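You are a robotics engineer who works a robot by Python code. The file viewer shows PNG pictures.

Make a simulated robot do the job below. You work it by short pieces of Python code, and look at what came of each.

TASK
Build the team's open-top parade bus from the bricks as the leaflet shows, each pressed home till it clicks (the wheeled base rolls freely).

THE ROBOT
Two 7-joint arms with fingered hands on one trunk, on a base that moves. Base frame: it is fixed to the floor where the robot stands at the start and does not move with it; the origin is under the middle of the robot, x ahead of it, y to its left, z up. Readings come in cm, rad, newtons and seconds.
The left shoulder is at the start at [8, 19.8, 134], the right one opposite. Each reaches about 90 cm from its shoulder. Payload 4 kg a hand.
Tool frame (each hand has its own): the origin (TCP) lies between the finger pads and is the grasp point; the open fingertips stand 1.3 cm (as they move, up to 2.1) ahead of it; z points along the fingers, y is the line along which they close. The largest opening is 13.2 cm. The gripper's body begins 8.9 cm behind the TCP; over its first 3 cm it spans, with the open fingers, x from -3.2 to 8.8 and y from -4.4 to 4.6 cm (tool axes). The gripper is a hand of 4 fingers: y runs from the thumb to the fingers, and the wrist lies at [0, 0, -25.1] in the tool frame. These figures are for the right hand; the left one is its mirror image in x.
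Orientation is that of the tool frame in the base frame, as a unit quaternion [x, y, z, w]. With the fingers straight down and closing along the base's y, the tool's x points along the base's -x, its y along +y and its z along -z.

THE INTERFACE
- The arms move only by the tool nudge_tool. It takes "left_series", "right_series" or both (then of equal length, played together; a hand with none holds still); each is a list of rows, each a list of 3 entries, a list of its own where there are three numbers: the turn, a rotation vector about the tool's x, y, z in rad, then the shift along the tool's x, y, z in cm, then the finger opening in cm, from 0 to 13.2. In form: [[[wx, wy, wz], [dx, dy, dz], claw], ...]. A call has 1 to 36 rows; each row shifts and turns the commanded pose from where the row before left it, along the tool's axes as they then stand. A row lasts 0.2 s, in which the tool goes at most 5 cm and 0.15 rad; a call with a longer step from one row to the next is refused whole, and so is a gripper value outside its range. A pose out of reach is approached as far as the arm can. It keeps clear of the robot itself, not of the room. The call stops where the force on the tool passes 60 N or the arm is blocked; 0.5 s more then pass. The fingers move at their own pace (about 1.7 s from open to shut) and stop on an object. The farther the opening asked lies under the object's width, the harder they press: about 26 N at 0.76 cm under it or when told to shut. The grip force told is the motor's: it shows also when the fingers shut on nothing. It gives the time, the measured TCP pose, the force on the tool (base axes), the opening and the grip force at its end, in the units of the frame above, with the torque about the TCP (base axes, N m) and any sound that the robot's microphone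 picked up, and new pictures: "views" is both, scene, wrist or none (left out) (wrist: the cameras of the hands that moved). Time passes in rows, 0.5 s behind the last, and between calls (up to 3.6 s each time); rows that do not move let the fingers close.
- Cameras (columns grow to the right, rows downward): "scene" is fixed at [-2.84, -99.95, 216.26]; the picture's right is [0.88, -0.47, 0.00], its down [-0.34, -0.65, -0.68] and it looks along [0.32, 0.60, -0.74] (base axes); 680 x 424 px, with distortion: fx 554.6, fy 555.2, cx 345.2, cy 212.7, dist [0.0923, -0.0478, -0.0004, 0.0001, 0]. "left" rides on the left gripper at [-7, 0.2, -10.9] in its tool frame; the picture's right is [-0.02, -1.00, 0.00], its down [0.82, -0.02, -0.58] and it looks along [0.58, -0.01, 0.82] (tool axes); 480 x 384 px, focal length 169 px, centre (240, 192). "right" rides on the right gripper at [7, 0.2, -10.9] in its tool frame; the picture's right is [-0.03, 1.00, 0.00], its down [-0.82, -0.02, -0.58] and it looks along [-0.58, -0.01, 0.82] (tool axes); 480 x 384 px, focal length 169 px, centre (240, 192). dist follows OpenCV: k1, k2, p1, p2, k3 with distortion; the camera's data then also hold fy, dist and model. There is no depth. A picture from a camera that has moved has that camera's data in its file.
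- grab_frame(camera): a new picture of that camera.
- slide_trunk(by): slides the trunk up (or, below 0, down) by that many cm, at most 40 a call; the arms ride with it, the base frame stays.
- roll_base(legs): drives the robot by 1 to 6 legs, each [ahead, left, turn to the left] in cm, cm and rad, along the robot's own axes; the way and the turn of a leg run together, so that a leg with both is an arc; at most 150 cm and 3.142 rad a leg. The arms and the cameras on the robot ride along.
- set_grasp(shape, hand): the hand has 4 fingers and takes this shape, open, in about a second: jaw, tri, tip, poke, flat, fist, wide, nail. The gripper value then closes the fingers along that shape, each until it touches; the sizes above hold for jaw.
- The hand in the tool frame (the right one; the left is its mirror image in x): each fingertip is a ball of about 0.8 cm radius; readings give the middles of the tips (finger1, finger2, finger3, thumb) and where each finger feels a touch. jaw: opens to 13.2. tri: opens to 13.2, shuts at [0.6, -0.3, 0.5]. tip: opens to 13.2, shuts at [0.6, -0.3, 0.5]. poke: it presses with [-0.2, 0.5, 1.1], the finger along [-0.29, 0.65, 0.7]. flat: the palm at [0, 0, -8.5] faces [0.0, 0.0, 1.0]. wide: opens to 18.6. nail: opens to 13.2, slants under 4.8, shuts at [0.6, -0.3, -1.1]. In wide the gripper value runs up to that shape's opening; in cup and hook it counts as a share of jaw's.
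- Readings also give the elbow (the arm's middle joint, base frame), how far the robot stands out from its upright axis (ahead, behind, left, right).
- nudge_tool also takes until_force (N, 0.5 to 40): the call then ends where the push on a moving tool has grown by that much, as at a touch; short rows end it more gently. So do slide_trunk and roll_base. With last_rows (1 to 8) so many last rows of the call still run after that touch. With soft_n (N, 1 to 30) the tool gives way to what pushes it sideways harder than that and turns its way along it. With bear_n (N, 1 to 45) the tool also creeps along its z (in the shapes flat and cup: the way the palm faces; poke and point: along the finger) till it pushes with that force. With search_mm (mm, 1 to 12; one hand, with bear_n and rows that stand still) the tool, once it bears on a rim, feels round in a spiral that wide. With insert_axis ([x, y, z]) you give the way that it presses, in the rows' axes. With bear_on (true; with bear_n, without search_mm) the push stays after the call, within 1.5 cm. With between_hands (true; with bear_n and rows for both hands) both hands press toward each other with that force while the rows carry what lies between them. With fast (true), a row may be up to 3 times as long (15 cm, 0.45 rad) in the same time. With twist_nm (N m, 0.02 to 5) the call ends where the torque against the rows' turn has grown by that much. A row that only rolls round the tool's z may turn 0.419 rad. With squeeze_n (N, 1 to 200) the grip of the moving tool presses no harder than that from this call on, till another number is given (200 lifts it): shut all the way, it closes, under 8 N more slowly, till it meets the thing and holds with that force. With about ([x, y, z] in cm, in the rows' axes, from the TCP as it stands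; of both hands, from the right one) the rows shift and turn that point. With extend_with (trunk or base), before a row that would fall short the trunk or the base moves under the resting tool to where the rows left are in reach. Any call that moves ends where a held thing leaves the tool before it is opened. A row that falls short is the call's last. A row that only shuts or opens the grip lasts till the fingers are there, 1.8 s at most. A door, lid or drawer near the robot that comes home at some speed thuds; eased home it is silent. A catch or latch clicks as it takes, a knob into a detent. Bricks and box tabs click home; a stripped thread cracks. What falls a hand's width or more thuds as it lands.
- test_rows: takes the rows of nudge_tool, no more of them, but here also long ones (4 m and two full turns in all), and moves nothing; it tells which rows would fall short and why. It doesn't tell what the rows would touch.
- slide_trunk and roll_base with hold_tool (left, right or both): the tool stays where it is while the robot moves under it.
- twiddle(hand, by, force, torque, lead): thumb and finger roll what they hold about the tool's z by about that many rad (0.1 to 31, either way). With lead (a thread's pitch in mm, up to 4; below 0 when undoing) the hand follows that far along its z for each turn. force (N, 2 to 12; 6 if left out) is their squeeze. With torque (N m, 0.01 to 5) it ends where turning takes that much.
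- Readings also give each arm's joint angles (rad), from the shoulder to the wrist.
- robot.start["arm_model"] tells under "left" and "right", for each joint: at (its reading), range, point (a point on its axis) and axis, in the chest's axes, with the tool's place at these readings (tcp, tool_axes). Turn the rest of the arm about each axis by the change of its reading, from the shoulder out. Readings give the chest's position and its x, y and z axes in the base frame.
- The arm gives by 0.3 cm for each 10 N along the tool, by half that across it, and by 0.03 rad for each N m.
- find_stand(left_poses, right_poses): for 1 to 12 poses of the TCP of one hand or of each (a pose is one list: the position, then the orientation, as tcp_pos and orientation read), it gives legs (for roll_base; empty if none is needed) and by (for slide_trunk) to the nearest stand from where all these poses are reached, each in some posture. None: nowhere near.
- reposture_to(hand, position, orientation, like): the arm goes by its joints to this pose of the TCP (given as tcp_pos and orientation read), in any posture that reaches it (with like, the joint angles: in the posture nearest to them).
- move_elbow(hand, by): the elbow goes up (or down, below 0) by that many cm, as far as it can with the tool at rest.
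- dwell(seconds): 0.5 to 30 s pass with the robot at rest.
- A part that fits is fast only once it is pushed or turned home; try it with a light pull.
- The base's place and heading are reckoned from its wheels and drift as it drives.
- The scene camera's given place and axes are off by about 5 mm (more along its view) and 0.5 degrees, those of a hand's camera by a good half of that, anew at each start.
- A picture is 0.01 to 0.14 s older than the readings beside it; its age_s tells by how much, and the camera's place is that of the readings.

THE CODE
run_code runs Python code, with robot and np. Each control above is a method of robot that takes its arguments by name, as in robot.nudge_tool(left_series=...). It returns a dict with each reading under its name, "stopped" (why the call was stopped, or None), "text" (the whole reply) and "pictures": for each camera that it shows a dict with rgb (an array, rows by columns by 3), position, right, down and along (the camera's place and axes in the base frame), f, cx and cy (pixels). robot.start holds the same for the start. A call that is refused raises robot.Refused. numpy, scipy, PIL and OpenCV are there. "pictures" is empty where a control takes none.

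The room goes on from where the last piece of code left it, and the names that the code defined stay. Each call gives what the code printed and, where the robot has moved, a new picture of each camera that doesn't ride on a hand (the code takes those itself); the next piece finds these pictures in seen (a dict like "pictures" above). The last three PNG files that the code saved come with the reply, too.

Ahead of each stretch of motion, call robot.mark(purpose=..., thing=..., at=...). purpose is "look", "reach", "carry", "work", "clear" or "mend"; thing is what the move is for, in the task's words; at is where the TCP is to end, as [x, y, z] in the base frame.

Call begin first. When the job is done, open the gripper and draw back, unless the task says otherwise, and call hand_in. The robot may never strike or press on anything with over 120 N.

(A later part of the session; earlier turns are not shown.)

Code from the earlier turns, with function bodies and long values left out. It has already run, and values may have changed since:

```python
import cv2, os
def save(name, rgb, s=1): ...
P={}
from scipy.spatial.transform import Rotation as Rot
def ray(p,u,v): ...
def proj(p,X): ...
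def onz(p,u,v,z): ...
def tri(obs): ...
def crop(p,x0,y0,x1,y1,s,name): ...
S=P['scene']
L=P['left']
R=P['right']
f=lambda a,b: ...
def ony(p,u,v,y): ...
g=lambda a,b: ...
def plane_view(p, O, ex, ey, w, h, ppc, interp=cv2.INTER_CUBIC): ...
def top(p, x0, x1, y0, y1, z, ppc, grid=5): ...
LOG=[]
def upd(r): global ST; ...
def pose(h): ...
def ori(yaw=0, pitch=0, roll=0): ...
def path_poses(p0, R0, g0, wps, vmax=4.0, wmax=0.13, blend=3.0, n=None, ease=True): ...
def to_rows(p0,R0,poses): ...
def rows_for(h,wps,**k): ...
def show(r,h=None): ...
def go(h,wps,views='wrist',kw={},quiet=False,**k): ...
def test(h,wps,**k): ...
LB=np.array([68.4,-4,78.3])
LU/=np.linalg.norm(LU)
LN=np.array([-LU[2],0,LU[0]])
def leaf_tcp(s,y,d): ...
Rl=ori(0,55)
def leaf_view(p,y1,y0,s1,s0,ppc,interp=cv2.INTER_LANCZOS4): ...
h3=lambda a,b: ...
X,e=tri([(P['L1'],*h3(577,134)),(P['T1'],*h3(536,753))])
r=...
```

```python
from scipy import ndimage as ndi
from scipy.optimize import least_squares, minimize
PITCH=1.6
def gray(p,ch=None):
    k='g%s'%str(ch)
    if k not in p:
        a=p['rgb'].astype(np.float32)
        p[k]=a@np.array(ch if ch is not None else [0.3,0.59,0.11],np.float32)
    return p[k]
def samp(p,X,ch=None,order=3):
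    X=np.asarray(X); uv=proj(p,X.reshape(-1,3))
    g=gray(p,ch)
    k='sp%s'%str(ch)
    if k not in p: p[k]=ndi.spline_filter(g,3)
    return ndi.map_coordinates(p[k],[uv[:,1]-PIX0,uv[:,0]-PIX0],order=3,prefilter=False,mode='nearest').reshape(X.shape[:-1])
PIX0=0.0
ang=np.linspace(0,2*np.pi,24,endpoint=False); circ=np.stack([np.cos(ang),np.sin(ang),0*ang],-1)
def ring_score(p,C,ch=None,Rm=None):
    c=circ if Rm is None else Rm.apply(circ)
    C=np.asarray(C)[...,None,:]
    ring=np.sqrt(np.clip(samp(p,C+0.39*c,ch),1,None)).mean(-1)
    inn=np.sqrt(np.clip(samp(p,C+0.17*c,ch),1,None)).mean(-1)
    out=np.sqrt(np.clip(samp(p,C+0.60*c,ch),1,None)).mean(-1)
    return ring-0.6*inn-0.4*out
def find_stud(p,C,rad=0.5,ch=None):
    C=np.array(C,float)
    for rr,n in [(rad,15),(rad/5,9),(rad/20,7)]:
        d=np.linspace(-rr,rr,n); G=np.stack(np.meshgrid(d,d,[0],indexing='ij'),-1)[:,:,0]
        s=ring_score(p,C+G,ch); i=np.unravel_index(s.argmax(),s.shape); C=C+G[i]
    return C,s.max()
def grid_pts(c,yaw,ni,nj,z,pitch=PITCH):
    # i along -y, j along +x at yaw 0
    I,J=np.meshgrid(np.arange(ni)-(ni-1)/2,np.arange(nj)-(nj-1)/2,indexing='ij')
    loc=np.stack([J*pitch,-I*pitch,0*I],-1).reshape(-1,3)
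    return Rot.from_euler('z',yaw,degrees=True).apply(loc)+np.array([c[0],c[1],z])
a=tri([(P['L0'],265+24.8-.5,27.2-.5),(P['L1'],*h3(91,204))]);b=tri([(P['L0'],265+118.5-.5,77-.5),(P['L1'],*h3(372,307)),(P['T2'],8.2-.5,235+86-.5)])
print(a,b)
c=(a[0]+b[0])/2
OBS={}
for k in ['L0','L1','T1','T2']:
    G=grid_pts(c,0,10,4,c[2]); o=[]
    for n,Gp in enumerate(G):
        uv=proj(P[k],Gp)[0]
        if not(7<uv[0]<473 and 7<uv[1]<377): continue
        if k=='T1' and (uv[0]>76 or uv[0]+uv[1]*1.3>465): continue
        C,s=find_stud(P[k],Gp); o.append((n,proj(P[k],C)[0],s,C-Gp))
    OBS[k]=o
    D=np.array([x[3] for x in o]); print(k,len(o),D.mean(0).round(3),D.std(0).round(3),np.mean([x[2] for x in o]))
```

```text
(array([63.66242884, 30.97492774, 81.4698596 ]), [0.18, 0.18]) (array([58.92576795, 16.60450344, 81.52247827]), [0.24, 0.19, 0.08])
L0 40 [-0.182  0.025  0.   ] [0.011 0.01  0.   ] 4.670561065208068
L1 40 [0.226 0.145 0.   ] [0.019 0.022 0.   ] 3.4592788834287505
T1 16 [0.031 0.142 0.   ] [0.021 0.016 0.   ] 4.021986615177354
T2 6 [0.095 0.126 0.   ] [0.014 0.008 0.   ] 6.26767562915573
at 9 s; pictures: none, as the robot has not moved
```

```python
def robot_mask(k):
    m=np.ones((384,480),np.uint8)
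    if k=='T3':
        cv2.fillPoly(m,[np.array([[230,143],[150,165],[118,180],[80,280],[0,330],[0,384],[480,384],[480,340],[395,290],[360,180],[285,143],[250,143]])],0)
    else:
        cv2.fillPoly(m,[np.array([[130,140],[152,143],[165,195],[180,290],[295,290],[308,195],[322,145],[350,145],[395,205],[400,300],[480,350],[480,384],[0,384],[0,350],[70,295],[72,190],[100,150]])],0)
    return m
ppc=20
V={};M={}
for k in ['L1','T1','T2','T3']:
    V[k]=cv2.GaussianBlur(cv2.cvtColor(leaf_view(P[k],17,-25,29,0,ppc),cv2.COLOR_RGB2GRAY).astype(np.float32),(0,0),1.6)
    q=dict(P[k]);q['rgb']=robot_mask(k)*255;M[k]=leaf_view(q,17,-25,29,0,ppc,cv2.INTER_NEAREST)>0
tracks=[]
hw=16
for ref in ['T2','T3']:
    pts=cv2.goodFeaturesToTrack(V[ref],150,0.08,22,mask=cv2.erode(M[ref].astype(np.uint8),np.ones((2*hw+3,2*hw+3))),blockSize=15)
    for (u,v) in pts[:,0].astype(int):
        if min(u,v)<hw+1 or u>V[ref].shape[1]-hw-2 or v>V[ref].shape[0]-hw-2: continue
        T=V[ref][v-hw:v+hw+1,u-hw:u+hw+1]
        W=lambda u,v: leaf_tcp(29-(v+.5)/ppc,17-(u+.5)/ppc,0)
        tr={ref:proj(P[ref],W(u,v))[0]}
        for k in V:
            if k==ref: continue
            s=12
            if min(u,v)<hw+s or u+hw+s>=V[k].shape[1] or v+hw+s>=V[k].shape[0]: continue
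            if not M[k][v-hw-5:v+hw+6,u-hw-5:u+hw+6].all(): continue
            Rr=cv2.matchTemplate(V[k][v-hw-s:v+hw+s+1,u-hw-s:u+hw+s+1],T,cv2.TM_CCOEFF_NORMED)
            j,i=np.unravel_index(Rr.argmax(),Rr.shape)
            if Rr.max()<0.93 or min(i,j)<1 or max(i,j)>2*s-1: continue
            dx=0.5*(Rr[j,i-1]-Rr[j,i+1])/(Rr[j,i-1]-2*Rr[j,i]+Rr[j,i+1]); dy=0.5*(Rr[j-1,i]-Rr[j+1,i])/(Rr[j-1,i]-2*Rr[j,i]+Rr[j+1,i])
            tr[k]=proj(P[k],W(u+i-s+dx,v+j-s+dy))[0]
        if len(tr)>1: tracks.append((W(u,v),tr))
print(len(tracks),{k:sum(k in t[1] for t in tracks) for k in V})
def camR(p): return np.stack([p['right'],p['down'],p['along']],1)
def adj(p,m,e=None):
    # m: mount error in camera axes (shift3, rot3); e: pose error in base axes
    Rm=camR(p); U,_,Vt=np.linalg.svd(Rm); Rm=U@Vt
    pos=p['position']+Rm@m[:3]; Rn=Rm@Rot.from_rotvec(m[3:6]).as_matrix()
    if e is not None: pos=pos+e[:3]; Rn=Rot.from_rotvec(e[3:6]).as_matrix()@Rn
    q=dict(p); q.update(position=pos,right=Rn[:,0],down=Rn[:,1],along=Rn[:,2]); return q
keys=['L0','L1','T1','T2','T3']
def unpack(x):
    return x[:6],x[6:11],x[11:14],x[14:14+6*len(keys)].reshape(-1,6)
def res(x,sp=0.08,sr=0.002,det=False):
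    m,b,lf,E=unpack(x)
    C={k:adj(P[k],m,E[i]) for i,k in enumerate(keys)}
    out=[];d={}
    G=grid_pts(b[:2],b[3],10,4,b[2],b[4])
    for k,o in OBS.items():
        rr=(proj(C[k],G[[a[0] for a in o]])-np.array([a[1] for a in o])).ravel(); out.append(rr/0.15); d[k]=rr.std()
    n=LN+lf[0]*LU+lf[1]*np.array([0,1,0]); O=LB+lf[2]*LN
    rr=[]
    for W0,tr in tracks:
        ks=list(tr); o,dd=ray(C[ks[0]],*tr[ks[0]]); X=o+dd*((O-o)@n)/(dd@n)
        for k in ks[1:]: rr.append(proj(C[k],X)[0]-tr[k])
    rr=np.concatenate(rr); out.append(rr/0.15); d['leaf']=rr.std()
    out+= [m[:3]/0.3,m[3:]/0.006,(E[:,:3]/sp).ravel(),(E[:,3:]/sr).ravel()]
    return d if det else np.concatenate(out)
x0=np.r_[np.zeros(6),c,0,1.6,np.zeros(3),np.zeros(6*len(keys))]
for sp,sr in [(0.001,0.00002),(0.1,0.002)]:
    s=least_squares(res,x0,args=(sp,sr),loss='soft_l1',f_scale=2,x_scale='jac'); m,b,lf,E=unpack(s.x)
    print('mount',m.round(4),'base',b.round(3),lf.round(3));print(E.round(4)); print(res(s.x,det=True))
```

```text
96 {'L1': 33, 'T1': 70, 'T2': 77, 'T3': 66}
mount [-0.403  -0.0838 -0.1588 -0.002   0.0105 -0.003 ] base [61.348 23.961 81.509  0.448  1.598] [ 0.032  0.005 -0.086]
[[ 0.0013 -0.0005 -0.0001 -0.     -0.      0.    ]
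 [-0.0075 -0.0025 -0.0003 -0.      0.     -0.    ]
 [ 0.0008 -0.0009  0.0008  0.     -0.     -0.    ]
 [ 0.0014  0.0131 -0.0332  0.     -0.      0.    ]
 [-0.0012  0.0009  0.0027 -0.     -0.      0.    ]]
{'L0': np.float64(0.2220317851787075), 'L1': np.float64(0.23031366103481227), 'T1': np.float64(0.20720679835224798), 'T2': np.float64(0.3338961736395503), 'leaf': np.float64(0.22309413298939645)}
mount [ 0.0027  0.0771 -0.0919  0.0021  0.0027 -0.002 ] base [61.308 23.757 81.623  0.175  1.6  ] [ 0.026 -0.001 -0.144]
[[ 0.0692 -0.0208  0.0166 -0.0001 -0.0004  0.0012]
 [-0.0993 -0.0609 -0.0387 -0.0001 -0.0004  0.0011]
 [ 0.0149 -0.0493  0.0265  0.0016  0.0011 -0.0019]
 [ 0.0244  0.0438 -0.0108  0.0007  0.0008  0.0006]
 [-0.0155  0.0926  0.0059 -0.001  -0.0013 -0.0003]]
{'L0': np.float64(0.06481467842155446), 'L1': np.float64(0.11443776056404248), 'T1': np.float64(0.1083468602428799), 'T2': np.float64(0.093841444379482), 'leaf': np.float64(0.07704381537625364)}
at 9 s; pictures: none, as the robot has not moved
```

```python
MOUNT=m.copy()
CAM={k:adj(P[k],m,E[i]) for i,k in enumerate(keys)}
HS=0.45; RS=0.47
class Part:
    def __init__(s,name,n,m,H,pos,yaw,kind='box'):
        s.name=name;s.n=n;s.m=m;s.H=H;s.kind=kind;s.p=np.array(pos,float);s.R=Rot.from_euler('z',yaw,degrees=True)
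    def copy(s):
        import copy; q=copy.copy(s); q.p=s.p.copy(); return q
    @property
    def yaw(s):
        a=s.R.apply([1,0,0]); return float(np.degrees(np.arctan2(a[1],a[0])))
    def studs(s):
        js=range(s.m) if s.kind!='slope' else [0]
        return np.array([[(i-(s.n-1)/2)*1.6,(j-(s.m-1)/2)*1.6,s.H+HS] for i in range(s.n) for j in js])
    def W(s,X): return s.R.apply(X)+s.p
    def Lc(s,X): return s.R.inv().apply(np.asarray(X)-s.p)
    def planes(s):
        a,b=s.n*0.8-0.01,s.m*0.8-0.01
        pl=[([1,0,0],a),([-1,0,0],a),([0,1,0],b),([0,-1,0],b),([0,0,1],s.H),([0,0,-1],0)]
        if s.kind=='slope':
            nn=np.array([0,s.H-LIP,1.6]);nn/=np.linalg.norm(nn); pl.append((nn,nn[2]*s.H))
        if s.kind=='round':
            pl=[([np.cos(t),np.sin(t),0],a) for t in ang]+pl[4:]
        return np.array([q[0] for q in pl],float),np.array([q[1] for q in pl],float)
    def edges(s,cam,step=0.15):
        # local sample points and tangents
        a,b,H=s.n*0.8-0.01,s.m*0.8-0.01,s.H; seg=[]
        if s.kind=='round':
            t=np.linspace(0,2*np.pi,65)
            for z in (0,H): seg+=[([a*np.cos(t[i]),a*np.sin(t[i]),z],[a*np.cos(t[i+1]),a*np.sin(t[i+1]),z]) for i in range(64)]
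            c=s.Lc(cam);ph=np.arctan2(c[1],c[0]);d=np.hypot(*c[:2])
            if d>a:
                for sg in(1,-1):
                    t=ph+sg*np.arccos(a/d); seg.append(([a*np.cos(t),a*np.sin(t),0],[a*np.cos(t),a*np.sin(t),H]))
        else:
            prof=[(-b,0),(b,0),(b,H),(-b,H)] if s.kind!='slope' else [(-b,0),(b,0),(b,LIP),(0,H),(-b,H)]
            for i,(y,z) in enumerate(prof):
                y2,z2=prof[(i+1)%len(prof)]
                seg+=[([-a,y,z],[a,y,z]),([a,y,z],[a,y2,z2]),([-a,y,z],[-a,y2,z2])]
        X=[];T=[]
        for A,B in seg:
            A=np.array(A,float);B=np.array(B,float);l=np.linalg.norm(B-A);k=max(int(l/step),1)
            for f in (np.arange(k)+.5)/k:
                if k>3 and min(f,1-f)*l<0.12: continue
                X.append(A+f*(B-A));T.append((B-A)/l)
        return np.array(X),np.array(T)
    def hides(s,cam,Xw,grow=0.0,studs=True,eps=0.03):
        c=s.Lc(cam);X=s.Lc(Xw);D=c-X;ln=np.linalg.norm(D,axis=1);D=D/ln[:,None]
        N,d=s.planes(); den=D@N.T; num=(d+grow-0.015)-X@N.T
        with np.errstate(divide='ignore',invalid='ignore'): t=num/den
        t0=np.where(den<0,t,-1e9).max(1);t1=np.where(den>0,t,1e9).min(1)
        hid=(t1>np.maximum(t0,eps))&(t0<ln)
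        if studs:
            for S_ in s.studs():
                for z in np.linspace(s.H+0.05,s.H+HS,4):
                    with np.errstate(divide='ignore',invalid='ignore'): tt=(z-X[:,2])/D[:,2]
                    hid|=(tt>eps)&(np.hypot(X[:,0]+tt*D[:,0]-S_[0],X[:,1]+tt*D[:,1]-S_[1])<RS+0.06+grow)
        return hid
LIP=0.35
def vis_mask(p,Xw,others=(),grow=0.12):
    uv=proj(p,Xw); ok=(uv[:,0]>3)&(uv[:,0]<p['rgb'].shape[1]-4)&(uv[:,1]>3)&(uv[:,1]<p['rgb'].shape[0]-4)&((Xw-p['position'])@p['along']>1)
    if 'mask' in p:
        ii=np.clip(np.round(uv).astype(int),0,[p['rgb'].shape[1]-1,p['rgb'].shape[0]-1]); ok&=p['mask'][ii[:,1],ii[:,0]]>0
    for o in others: ok&=~o.hides(p['position'],Xw,grow)
    return ok
def overlay(p,parts,name,s=10,pad=12,box=None,others=(),gamma=0.75,extra=None,plain=True,ret=False):
    pts=[]
    allp=list(parts)+list(others)
    for q in parts:
        X,T=q.edges(p['position'],0.1);Xw=q.W(X); ok=~q.hides(p['position'],Xw)
        oth=[o for o in allp if o is not q]
        for o in oth: ok&=~o.hides(p['position'],Xw,0,eps=0.1)
        pts.append(Xw[ok])
        Sx=(q.studs()[:,None]+RS*circ[::2]).reshape(-1,3);Sw=q.W(Sx);ok=np.ones(len(Sw),bool)
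        for o in oth: ok&=~o.hides(p['position'],Sw,0,studs=False)
        pts.append(Sw[ok])
    uv=proj(p,np.concatenate(pts))
    if box is None:
        x0,y0=np.maximum(uv.min(0)-pad,0).astype(int);x1,y1=np.minimum(uv.max(0)+pad,p['rgb'].shape[1::-1]).astype(int)
    else: x0,y0,x1,y1=box
    im=cv2.resize((255*(p['rgb'][y0:y1,x0:x1]/255.)**gamma).astype(np.uint8),None,fx=s,fy=s,interpolation=cv2.INTER_CUBIC)
    raw=im.copy()
    for u,v in uv: cv2.circle(im,(int(round((u-x0+.5)*s-.5)),int(round((v-y0+.5)*s-.5))),1,(255,0,255),-1)
    if extra is not None:
        for u,v in proj(p,extra): cv2.circle(im,(int((u-x0+.5)*s),int((v-y0+.5)*s)),2,(0,255,255),-1)
    if plain: im=np.concatenate([raw,im],1 if im.shape[1]<1.2*im.shape[0] else 0)
    if ret: return im
    save(name,im)
def sampc(p,uv):
    if 'spc' not in p: p['spc']=[ndi.spline_filter(np.sqrt(p['rgb'][...,c].astype(np.float32)+4),3) for c in range(3)]
    return np.stack([ndi.map_coordinates(g,[uv[...,1],uv[...,0]],order=3,prefilter=False,mode='nearest') for g in p['spc']],-1)
def edge_meas(p,q,others=(),rng=1.5,thr=0.5):
    X,T=q.edges(p['position']);Xw=q.W(X);ok=~q.hides(p['position'],Xw)&vis_mask(p,Xw,others)
    X=X[ok];T=T[ok]
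    if len(X)==0: return X,np.zeros((0,2)),np.zeros((0,2)),np.zeros(0)
    uv=proj(p,q.W(X));t=proj(p,q.W(X+0.05*T))-uv;tl=np.linalg.norm(t,axis=1);t/=tl[:,None];n=np.stack([-t[:,1],t[:,0]],1)
    ds=np.arange(-rng,rng+.01,0.125)
    g=0
    for a in(-0.8,0,0.8):
        B=uv[:,None]+ds[None,:,None]*n[:,None]+a*t[:,None]
        g=g+sampc(p,B+0.6*n[:,None])-sampc(p,B-0.6*n[:,None])
    g=np.linalg.norm(g/3,axis=-1); i=(g*np.exp(-0.5*(ds/(1.5*rng))**2)).argmax(1)
    # nearest true peak
    for _ in range(4):
        ic=np.clip(i,1,len(ds)-2);ar=np.arange(len(i))
        i=np.where(g[ar,ic+1]>g[ar,ic],ic+1,np.where(g[ar,ic-1]>g[ar,ic],ic-1,ic))
    gm=g[np.arange(len(i)),i]; ok=(i>0)&(i<len(ds)-1)&(gm>thr)
    w=np.clip(gm/2.5,0,1)*np.clip(tl/0.05*0.15,0,1)**0.5
    return X[ok],(uv+ds[i][:,None]*n)[ok],n[ok],w[ok]
def stud_meas(p,q,others=(),rad=0.25,thr=0.4,ch=None):
    S_=q.studs();ok=np.ones(len(S_),bool)
    for c_ in circ[::4]: ok&=vis_mask(p,q.W(S_+0.5*c_),others,0.02)
    X=[];U=[];Wt=[]
    for s_ in S_[ok]:
        C0=q.W(s_);C,sc=find_stud(p,C0,rad,ch)
        if sc>thr and np.abs(C-C0).max()<rad*1.1: X.append(s_);U.append(proj(p,C)[0]);Wt.append(min(sc/3,1))
    return np.array(X).reshape(-1,3),np.array(U).reshape(-1,2),np.array(Wt)
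def fit(q,cams,free='xyw',others=(),iters=(3,2,1.5,1.25),ws=2.5,we=1.0,prior=None,verbose=True,ch=None):
    q=q.copy();idx=['xyzuvw'.index(c) for c in free]
    p00=q.p.copy();R00=q.R
    def app(d):
        v=np.zeros(6);v[idx]=d;r=q.copy();r.p=p00+v[:3];r.R=Rot.from_rotvec(v[3:])*R00;return r
    d=np.zeros(len(idx))
    for rng in iters:
        cur=app(d)
        Ms=[(p,edge_meas(p,cur,others,rng),stud_meas(p,cur,others,min(0.13*rng+0.03,0.4),ch=ch) if ws else (np.zeros((0,3)),)*3) for p in cams]
        def rs(d,det=False):
            r=app(d);a=[np.zeros(0)];b=[np.zeros(0)]
            for p,(X,U,N,w),(Xs,Us,w2) in Ms:
                if len(X): a.append(((proj(p,r.W(X))-U)*N).sum(1)*w*we)
                if len(Xs): b.append(((proj(p,r.W(Xs))-Us)*w2[:,None]*ws).ravel())
            a=np.concatenate(a);b=np.concatenate(b)
            if det: return len(a),a.std().round(2) if len(a) else 0,len(b)//2,(b.std()/ws).round(2) if len(b) else 0
            pr=[] if prior is None else [d/np.array(prior)*0.3]
            return np.concatenate([a,b,d*1e-3]+pr)
        d=least_squares(rs,d,loss='soft_l1',f_scale=0.3).x
    r=app(d)
    if verbose: print(r.name,'p',r.p.round(3),'yaw %.2f'%r.yaw,'tilt',np.degrees(r.R.apply([0,0,1])[:2]).round(2),'edges/rms/studs/rms',*rs(d,True))
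    return r
for k in keys: CAM[k]['mask']=robot_mask(k)
base=Part('base',10,4,0.96,[61.31,23.76,81.62-HS-0.96],90.17)
fit(base,[CAM[k] for k in ['L0','L1','T1','T2']],'xyzw',ws=0)
overlay(CAM['T2'],[base],'a.png',s=10,box=(0,240,75,345))
overlay(CAM['L1'],[base],'b.png',s=10)
```

```text
base p [61.254 23.761 80.238] yaw 90.10 tilt [0. 0.] edges/rms/studs/rms 923 0.41 0 0
at 9 s; pictures: a.png, b.png
```

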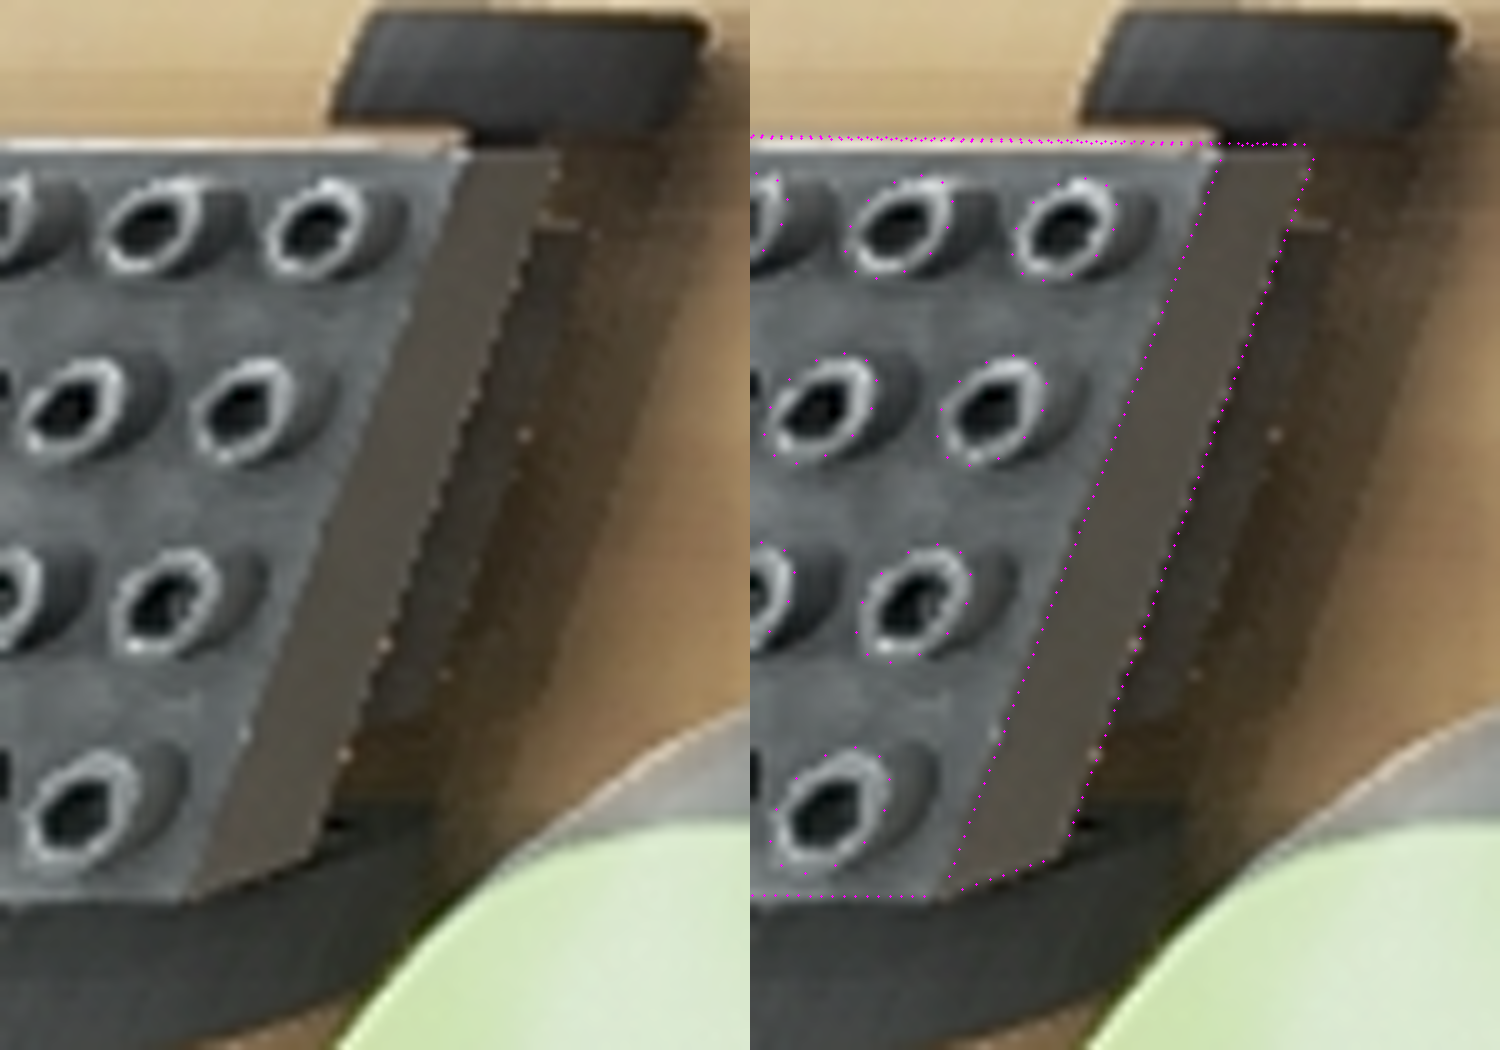

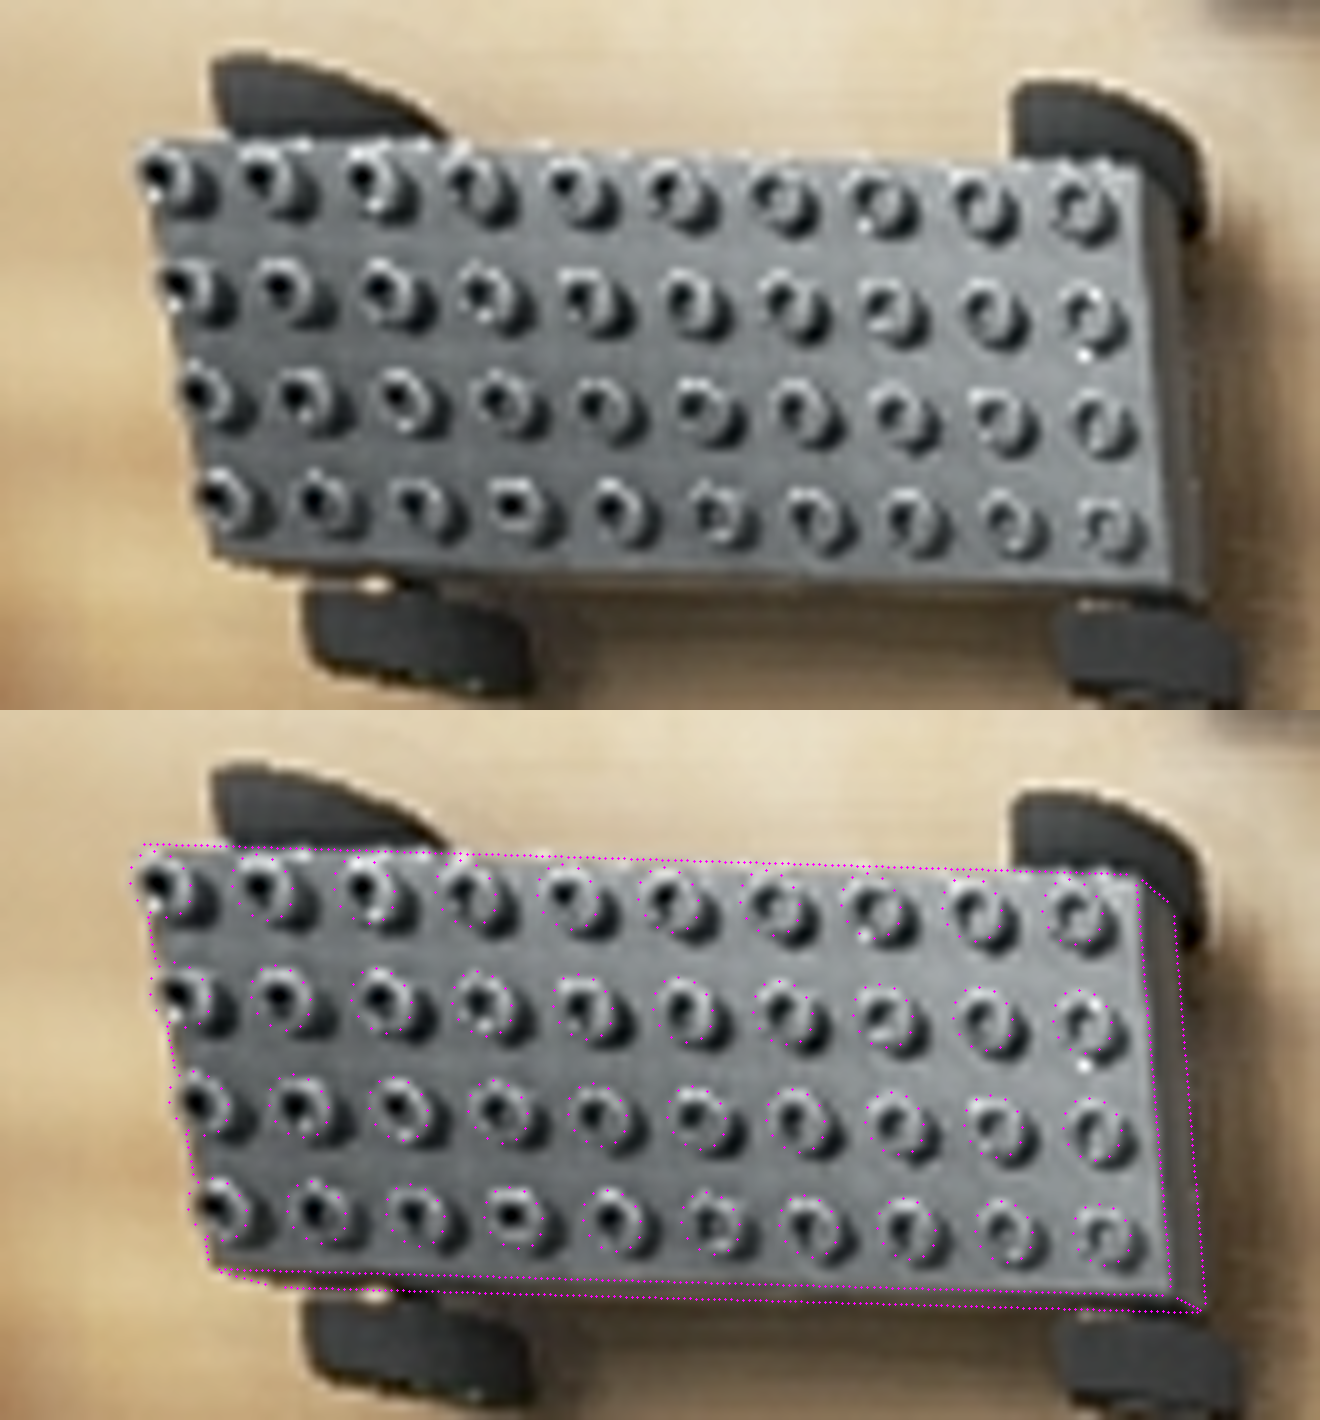

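```python
CAM['R0']=dict(R); CAM['R0']['mask']=robot_mask('R0')
CAM['S0']=dict(S)
ZT=78.2
def init(name,n,m,H,k,a,b,kind='box',sc=3):
    # a,b: picture points (scaled) of two top points along the long axis, symmetric about the centre
    ff=lambda t:((t[0]+.5)/sc-.5,(t[1]+.5)/sc-.5)
    A=onz(CAM[k],*ff(a),ZT+H+HS);B=onz(CAM[k],*ff(b),ZT+H+HS);d=B-A
    return Part(name,n,m,H,[*((A+B)/2)[:2],ZT],np.degrees(np.arctan2(d[1],d[0])),kind)
Q={}
Q['gA']=init('gA',4,2,1.92,'L0',(656,490),(607,496),sc=2.5)
Q['gB']=init('gB',4,2,1.92,'L0',(770,437),(712,436),sc=2.5)
Q['l6A']=init('l6A',6,1,1.92,'L1',(246,533),(121,518))
Q['l6B']=init('l6B',6,1,1.92,'L1',(778,659),(663,609))
Q['kA']=init('kA',4,1,3.84,'L0',(870,337),(802,330),sc=2.5)
Q['kB']=init('kB',4,1,3.84,'L0',(873,392),(809,385),sc=2.5)
Q['blue']=init('blue',2,2,1.92,'L1',(187,605),(160,606))
Q['p4']=init('p4',4,4,0.64,'L1',(592,560),(524,578))
Q['p6']=init('p6',6,4,0.64,'L1',(909,434),(792,419))
Q['l4']=init('l4',4,1,1.92,'L1',(912,610),(838,612))
Q['brown']=init('brown',2,2,1.92,'L1',(523,440),(500,433),'round')
for k in Q:
    Q[k]=fit(Q[k],[CAM['L0'],CAM['L1']]+([CAM['R0']] if k in('l4',) else []),'xyzw')
def overview(p,parts,name,s=4):
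    overlay(p,parts,name,s=s,plain=False,pad=15)
overview(CAM['L1'],list(Q.values()),'a.png',5)
overlay(CAM['L0'],list(Q.values()),'b.png',s=7,box=(225,100,450,215),plain=True)
```

```text
gA p [35.457 33.462 77.952] yaw 99.43 tilt [0. 0.] edges/rms/studs/rms 280 0.31 16 0.2
gB p [41.092 24.58  77.339] yaw 93.91 tilt [0. 0.] edges/rms/studs/rms 195 0.26 8 0.08
l6A p [46.162 30.086 77.909] yaw 83.57 tilt [0. 0.] edges/rms/studs/rms 373 0.34 10 0.29
l6B p [40.095 -3.418 77.955] yaw 67.48 tilt [0. 0.] edges/rms/studs/rms 426 0.35 12 0.21
kA p [50.907 21.023 77.923] yaw 83.40 tilt [0. 0.] edges/rms/studs/rms 283 0.47 6 0.21
kB p [46.023 19.354 78.107] yaw 68.53 tilt [0. 0.] edges/rms/studs/rms 62 0.26 0 0
blue p [41.266 31.54  77.971] yaw 91.50 tilt [0. 0.] edges/rms/studs/rms 234 0.31 7 0.15
p4 p [43.982  7.664 78.002] yaw 108.76 tilt [0. 0.] edges/rms/studs/rms 302 0.34 28 0.1
p6 p [ 53.572 -11.079  78.076] yaw 83.34 tilt [0. 0.] edges/rms/studs/rms 330 0.32 24 0.11
l4 p [ 41.873 -13.268  78.017] yaw 93.72 tilt [0. 0.] edges/rms/studs/rms 368 0.33 5 0.12
brown p [52.18   9.649 78.021] yaw 75.38 tilt [0. 0.] edges/rms/studs/rms 185 0.32 8 0.14
at 9 s; pictures: a.png, b.png
```

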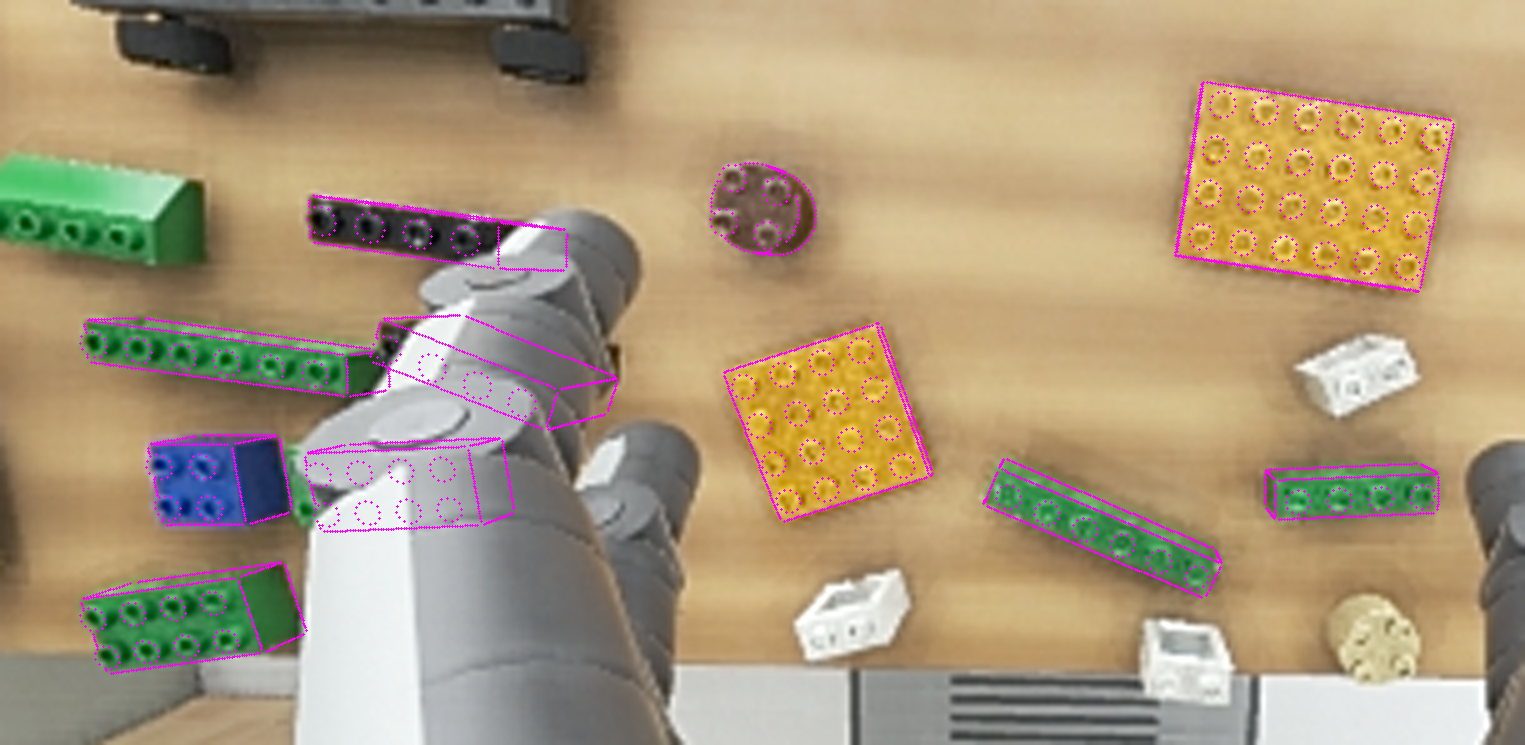

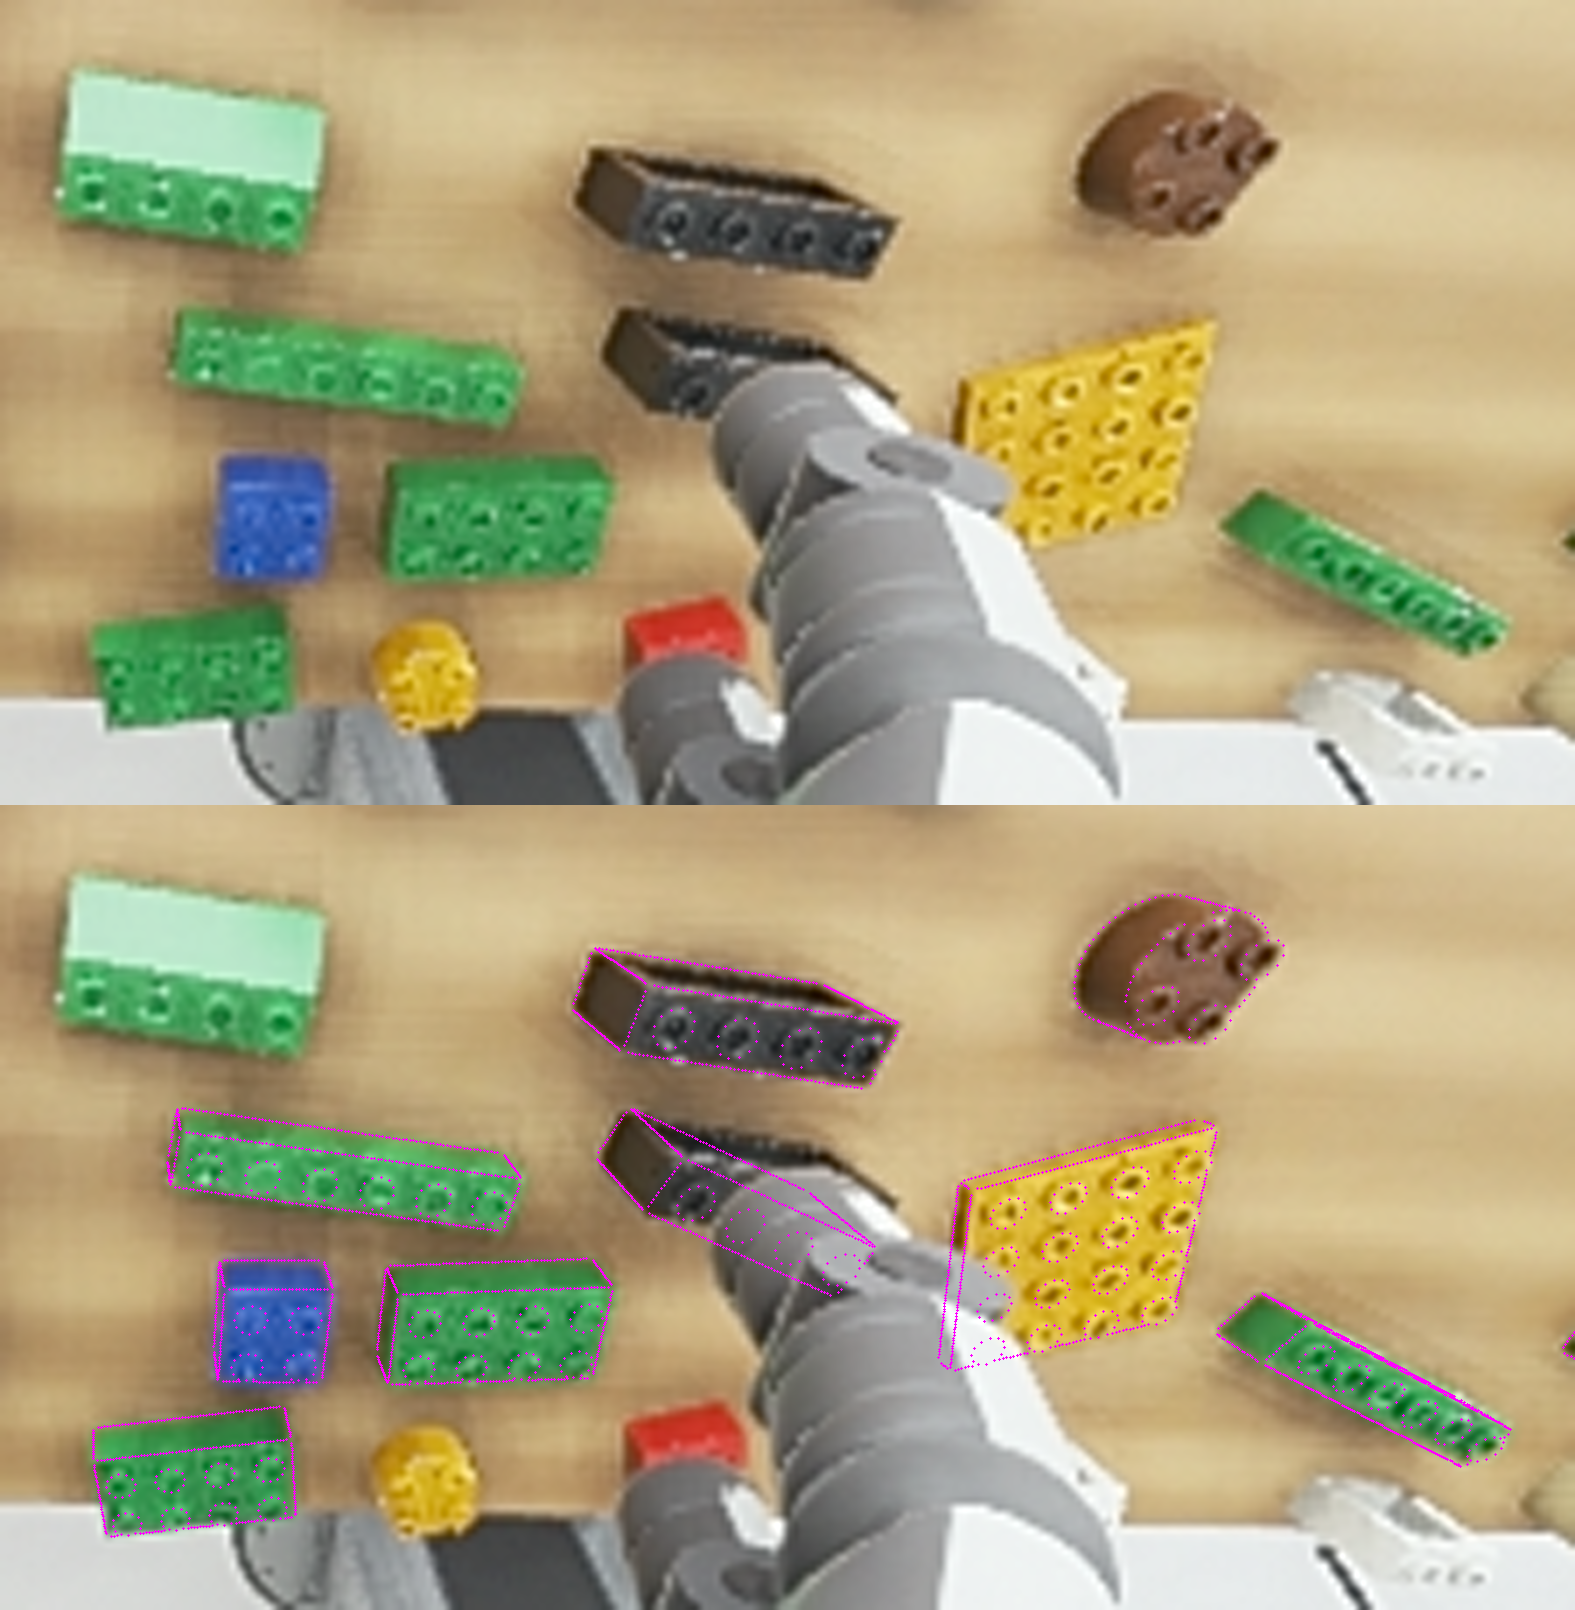

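```python
ZT=77.97
Q['kB']=Part('kB',4,1,3.84,[46.0,19.3,ZT],83)
Q['slope']=Part('slope',4,2,1.92,[52.1,34.4,ZT],-95,'slope')
Q['oran']=Part('oran',2,2,1.92,[35.4,26,ZT],10,'round')
Q['red']=Part('red',2,2,1.92,[35.9,17.3,ZT],20)
Q['wA']=init('wA',2,1,3.84,'L1',(578,690),(552,699))
Q['wB']=init('wB',2,1,3.84,'L1',(787,724),(760,723))
Q['wC']=init('wC',2,1,3.84,'L1',(897,537),(869,548))
Q['wD']=init('wD',2,1,3.84,'R0',(876,256),(851,258),sc=2.5)
Q['tan']=init('tan',2,2,1.92,'R0',(1014,136),(985,144),'round',sc=2.5)
Q['kp']=init('kp',2,2,0.64,'R0',(860,142),(830,147),sc=2.5)
for k in Q:
    Q[k].p[2]=ZT
    cams=[CAM['L0'],CAM['L1']] if k not in('wD','kp') else [CAM['R0']]
    Q[k]=fit(Q[k],cams,'xyw',iters=(4,3,2,1.5,1.25))
overview(CAM['L1'],list(Q.values()),'a.png',4)
overlay(CAM['L0'],list(Q.values()),'b.png',s=7,box=(225,100,450,215),plain=False)
def intool(k,r,u,v,x):
    t=np.array(r['left_tcp_pos']); Qq=Rot.from_quat(r['left_orientation'])
    o,d=ray(CAM[k],*h3(u,v)); o=Qq.inv().apply(o-t); d=Qq.inv().apply(d); return (o+d*(x-o[0])/d[0]).round(2)
r=LOG[3]
print('T3 tip',intool('T3',r,641,481,-1.8),intool('T3',r,805,484,-1.8),'dip',intool('T3',r,549,470,-2.7),intool('T3',r,864,488,-2.7),'pip',intool('T3',r,430,547,-2.8))
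r=LOG[2]
print('T2 tip',intool('T2',r,411,473,-1.8),intool('T2',r,1012,489,-1.8),'dip',intool('T2',r,354,481,-2.7),intool('T2',r,1067,497,-2.7),'pip',intool('T2',r,310,570,-2.8))
im=np.zeros((900,1500,3),np.uint8)+255
for k,q in Q.items():
    a,b=q.n*.8,q.m*.8; c_=q.W(np.array([[a,b,0],[-a,b,0],[-a,-b,0],[a,-b,0]])) if q.kind!='round' else q.W(circ*1.6)
    pp=np.stack([(42-c_[:,1])*21,(70-c_[:,0])*21],1).astype(np.int32); cv2.polylines(im,[pp],True,(0,0,0),1); cv2.putText(im,k,tuple(pp.mean(0).astype(int)-[15,-4]),0,0.5,(200,0,0),1)
save('c.png',im)
```

```text
gA p [35.466 33.447 77.97 ] yaw 99.44 tilt [0. 0.] edges/rms/studs/rms 279 0.31 16 0.2
gB p [41.414 24.806 77.97 ] yaw 94.10 tilt [0. 0.] edges/rms/studs/rms 197 0.32 8 0.07
l6A p [46.172 30.029 77.97 ] yaw 83.58 tilt [0. 0.] edges/rms/studs/rms 366 0.33 10 0.24
l6B p [40.099 -3.414 77.97 ] yaw 67.46 tilt [0. 0.] edges/rms/studs/rms 423 0.35 12 0.21
kA p [50.913 21.028 77.97 ] yaw 83.43 tilt [0. 0.] edges/rms/studs/rms 283 0.48 6 0.15
kB p [45.976 19.292 77.97 ] yaw 68.56 tilt [0. 0.] edges/rms/studs/rms 62 0.26 0 0
blue p [41.266 31.542 77.97 ] yaw 91.51 tilt [0. 0.] edges/rms/studs/rms 234 0.3 7 0.15
p4 p [43.977  7.656 77.97 ] yaw 108.77 tilt [0. 0.] edges/rms/studs/rms 302 0.34 28 0.12
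p6 p [ 53.583 -11.11   77.97 ] yaw 83.37 tilt [0. 0.] edges/rms/studs/rms 326 0.3 24 0.11
l4 p [ 41.854 -13.307  77.97 ] yaw 93.77 tilt [0. 0.] edges/rms/studs/rms 251 0.31 5 0.12
brown p [52.181  9.641 77.97 ] yaw 75.60 tilt [0. 0.] edges/rms/studs/rms 184 0.3 8 0.19
slope p [51.525 34.757 77.97 ] yaw -96.06 tilt [0. 0.] edges/rms/studs/rms 441 0.36 8 0.28
oran p [35.448 25.663 77.97 ] yaw 22.94 tilt [0. 0.] edges/rms/studs/rms 82 0.31 1 0.08
red p [35.9  17.3  77.97] yaw 20.00 tilt [0. 0.] edges/rms/studs/rms 0 0 0 0
wA p [36.645  6.393 77.97 ] yaw 107.74 tilt [0. 0.] edges/rms/studs/rms 135 0.33 2 0.11
wB p [34.942 -6.78  77.97 ] yaw 83.13 tilt [0. 0.] edges/rms/studs/rms 257 0.35 4 0.08
wC p [ 46.725 -12.776  77.97 ] yaw 117.19 tilt [0. 0.] edges/rms/studs/rms 166 0.26 2 0.23
wD p [ 40.511 -21.366  77.97 ] yaw -81.32 tilt [0. 0.] edges/rms/studs/rms 143 0.31 2 0.05
tan p [ 35.564 -14.736  77.97 ] yaw -79.50 tilt [0. 0.] edges/rms/studs/rms 156 0.27 7 0.08
kp p [ 35.142 -22.656  77.97 ] yaw -81.28 tilt [0. 0.] edges/rms/studs/rms 120 0.54 4 0.05
T3 tip [-1.8   2.16  0.77] [-1.8  -1.97  0.84] dip [-2.7   3.88 -0.76] [-2.7  -2.81 -1.26] pip [-2.8   4.83 -4.11]
T2 tip [-1.8   7.88  1.02] [-1.8  -7.25  0.91] dip [-2.7   7.52 -1.41] [-2.7  -6.97 -1.39] pip [-2.8   6.22 -4.67]
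at 9 s; pictures: a.png, b.png, c.png
```

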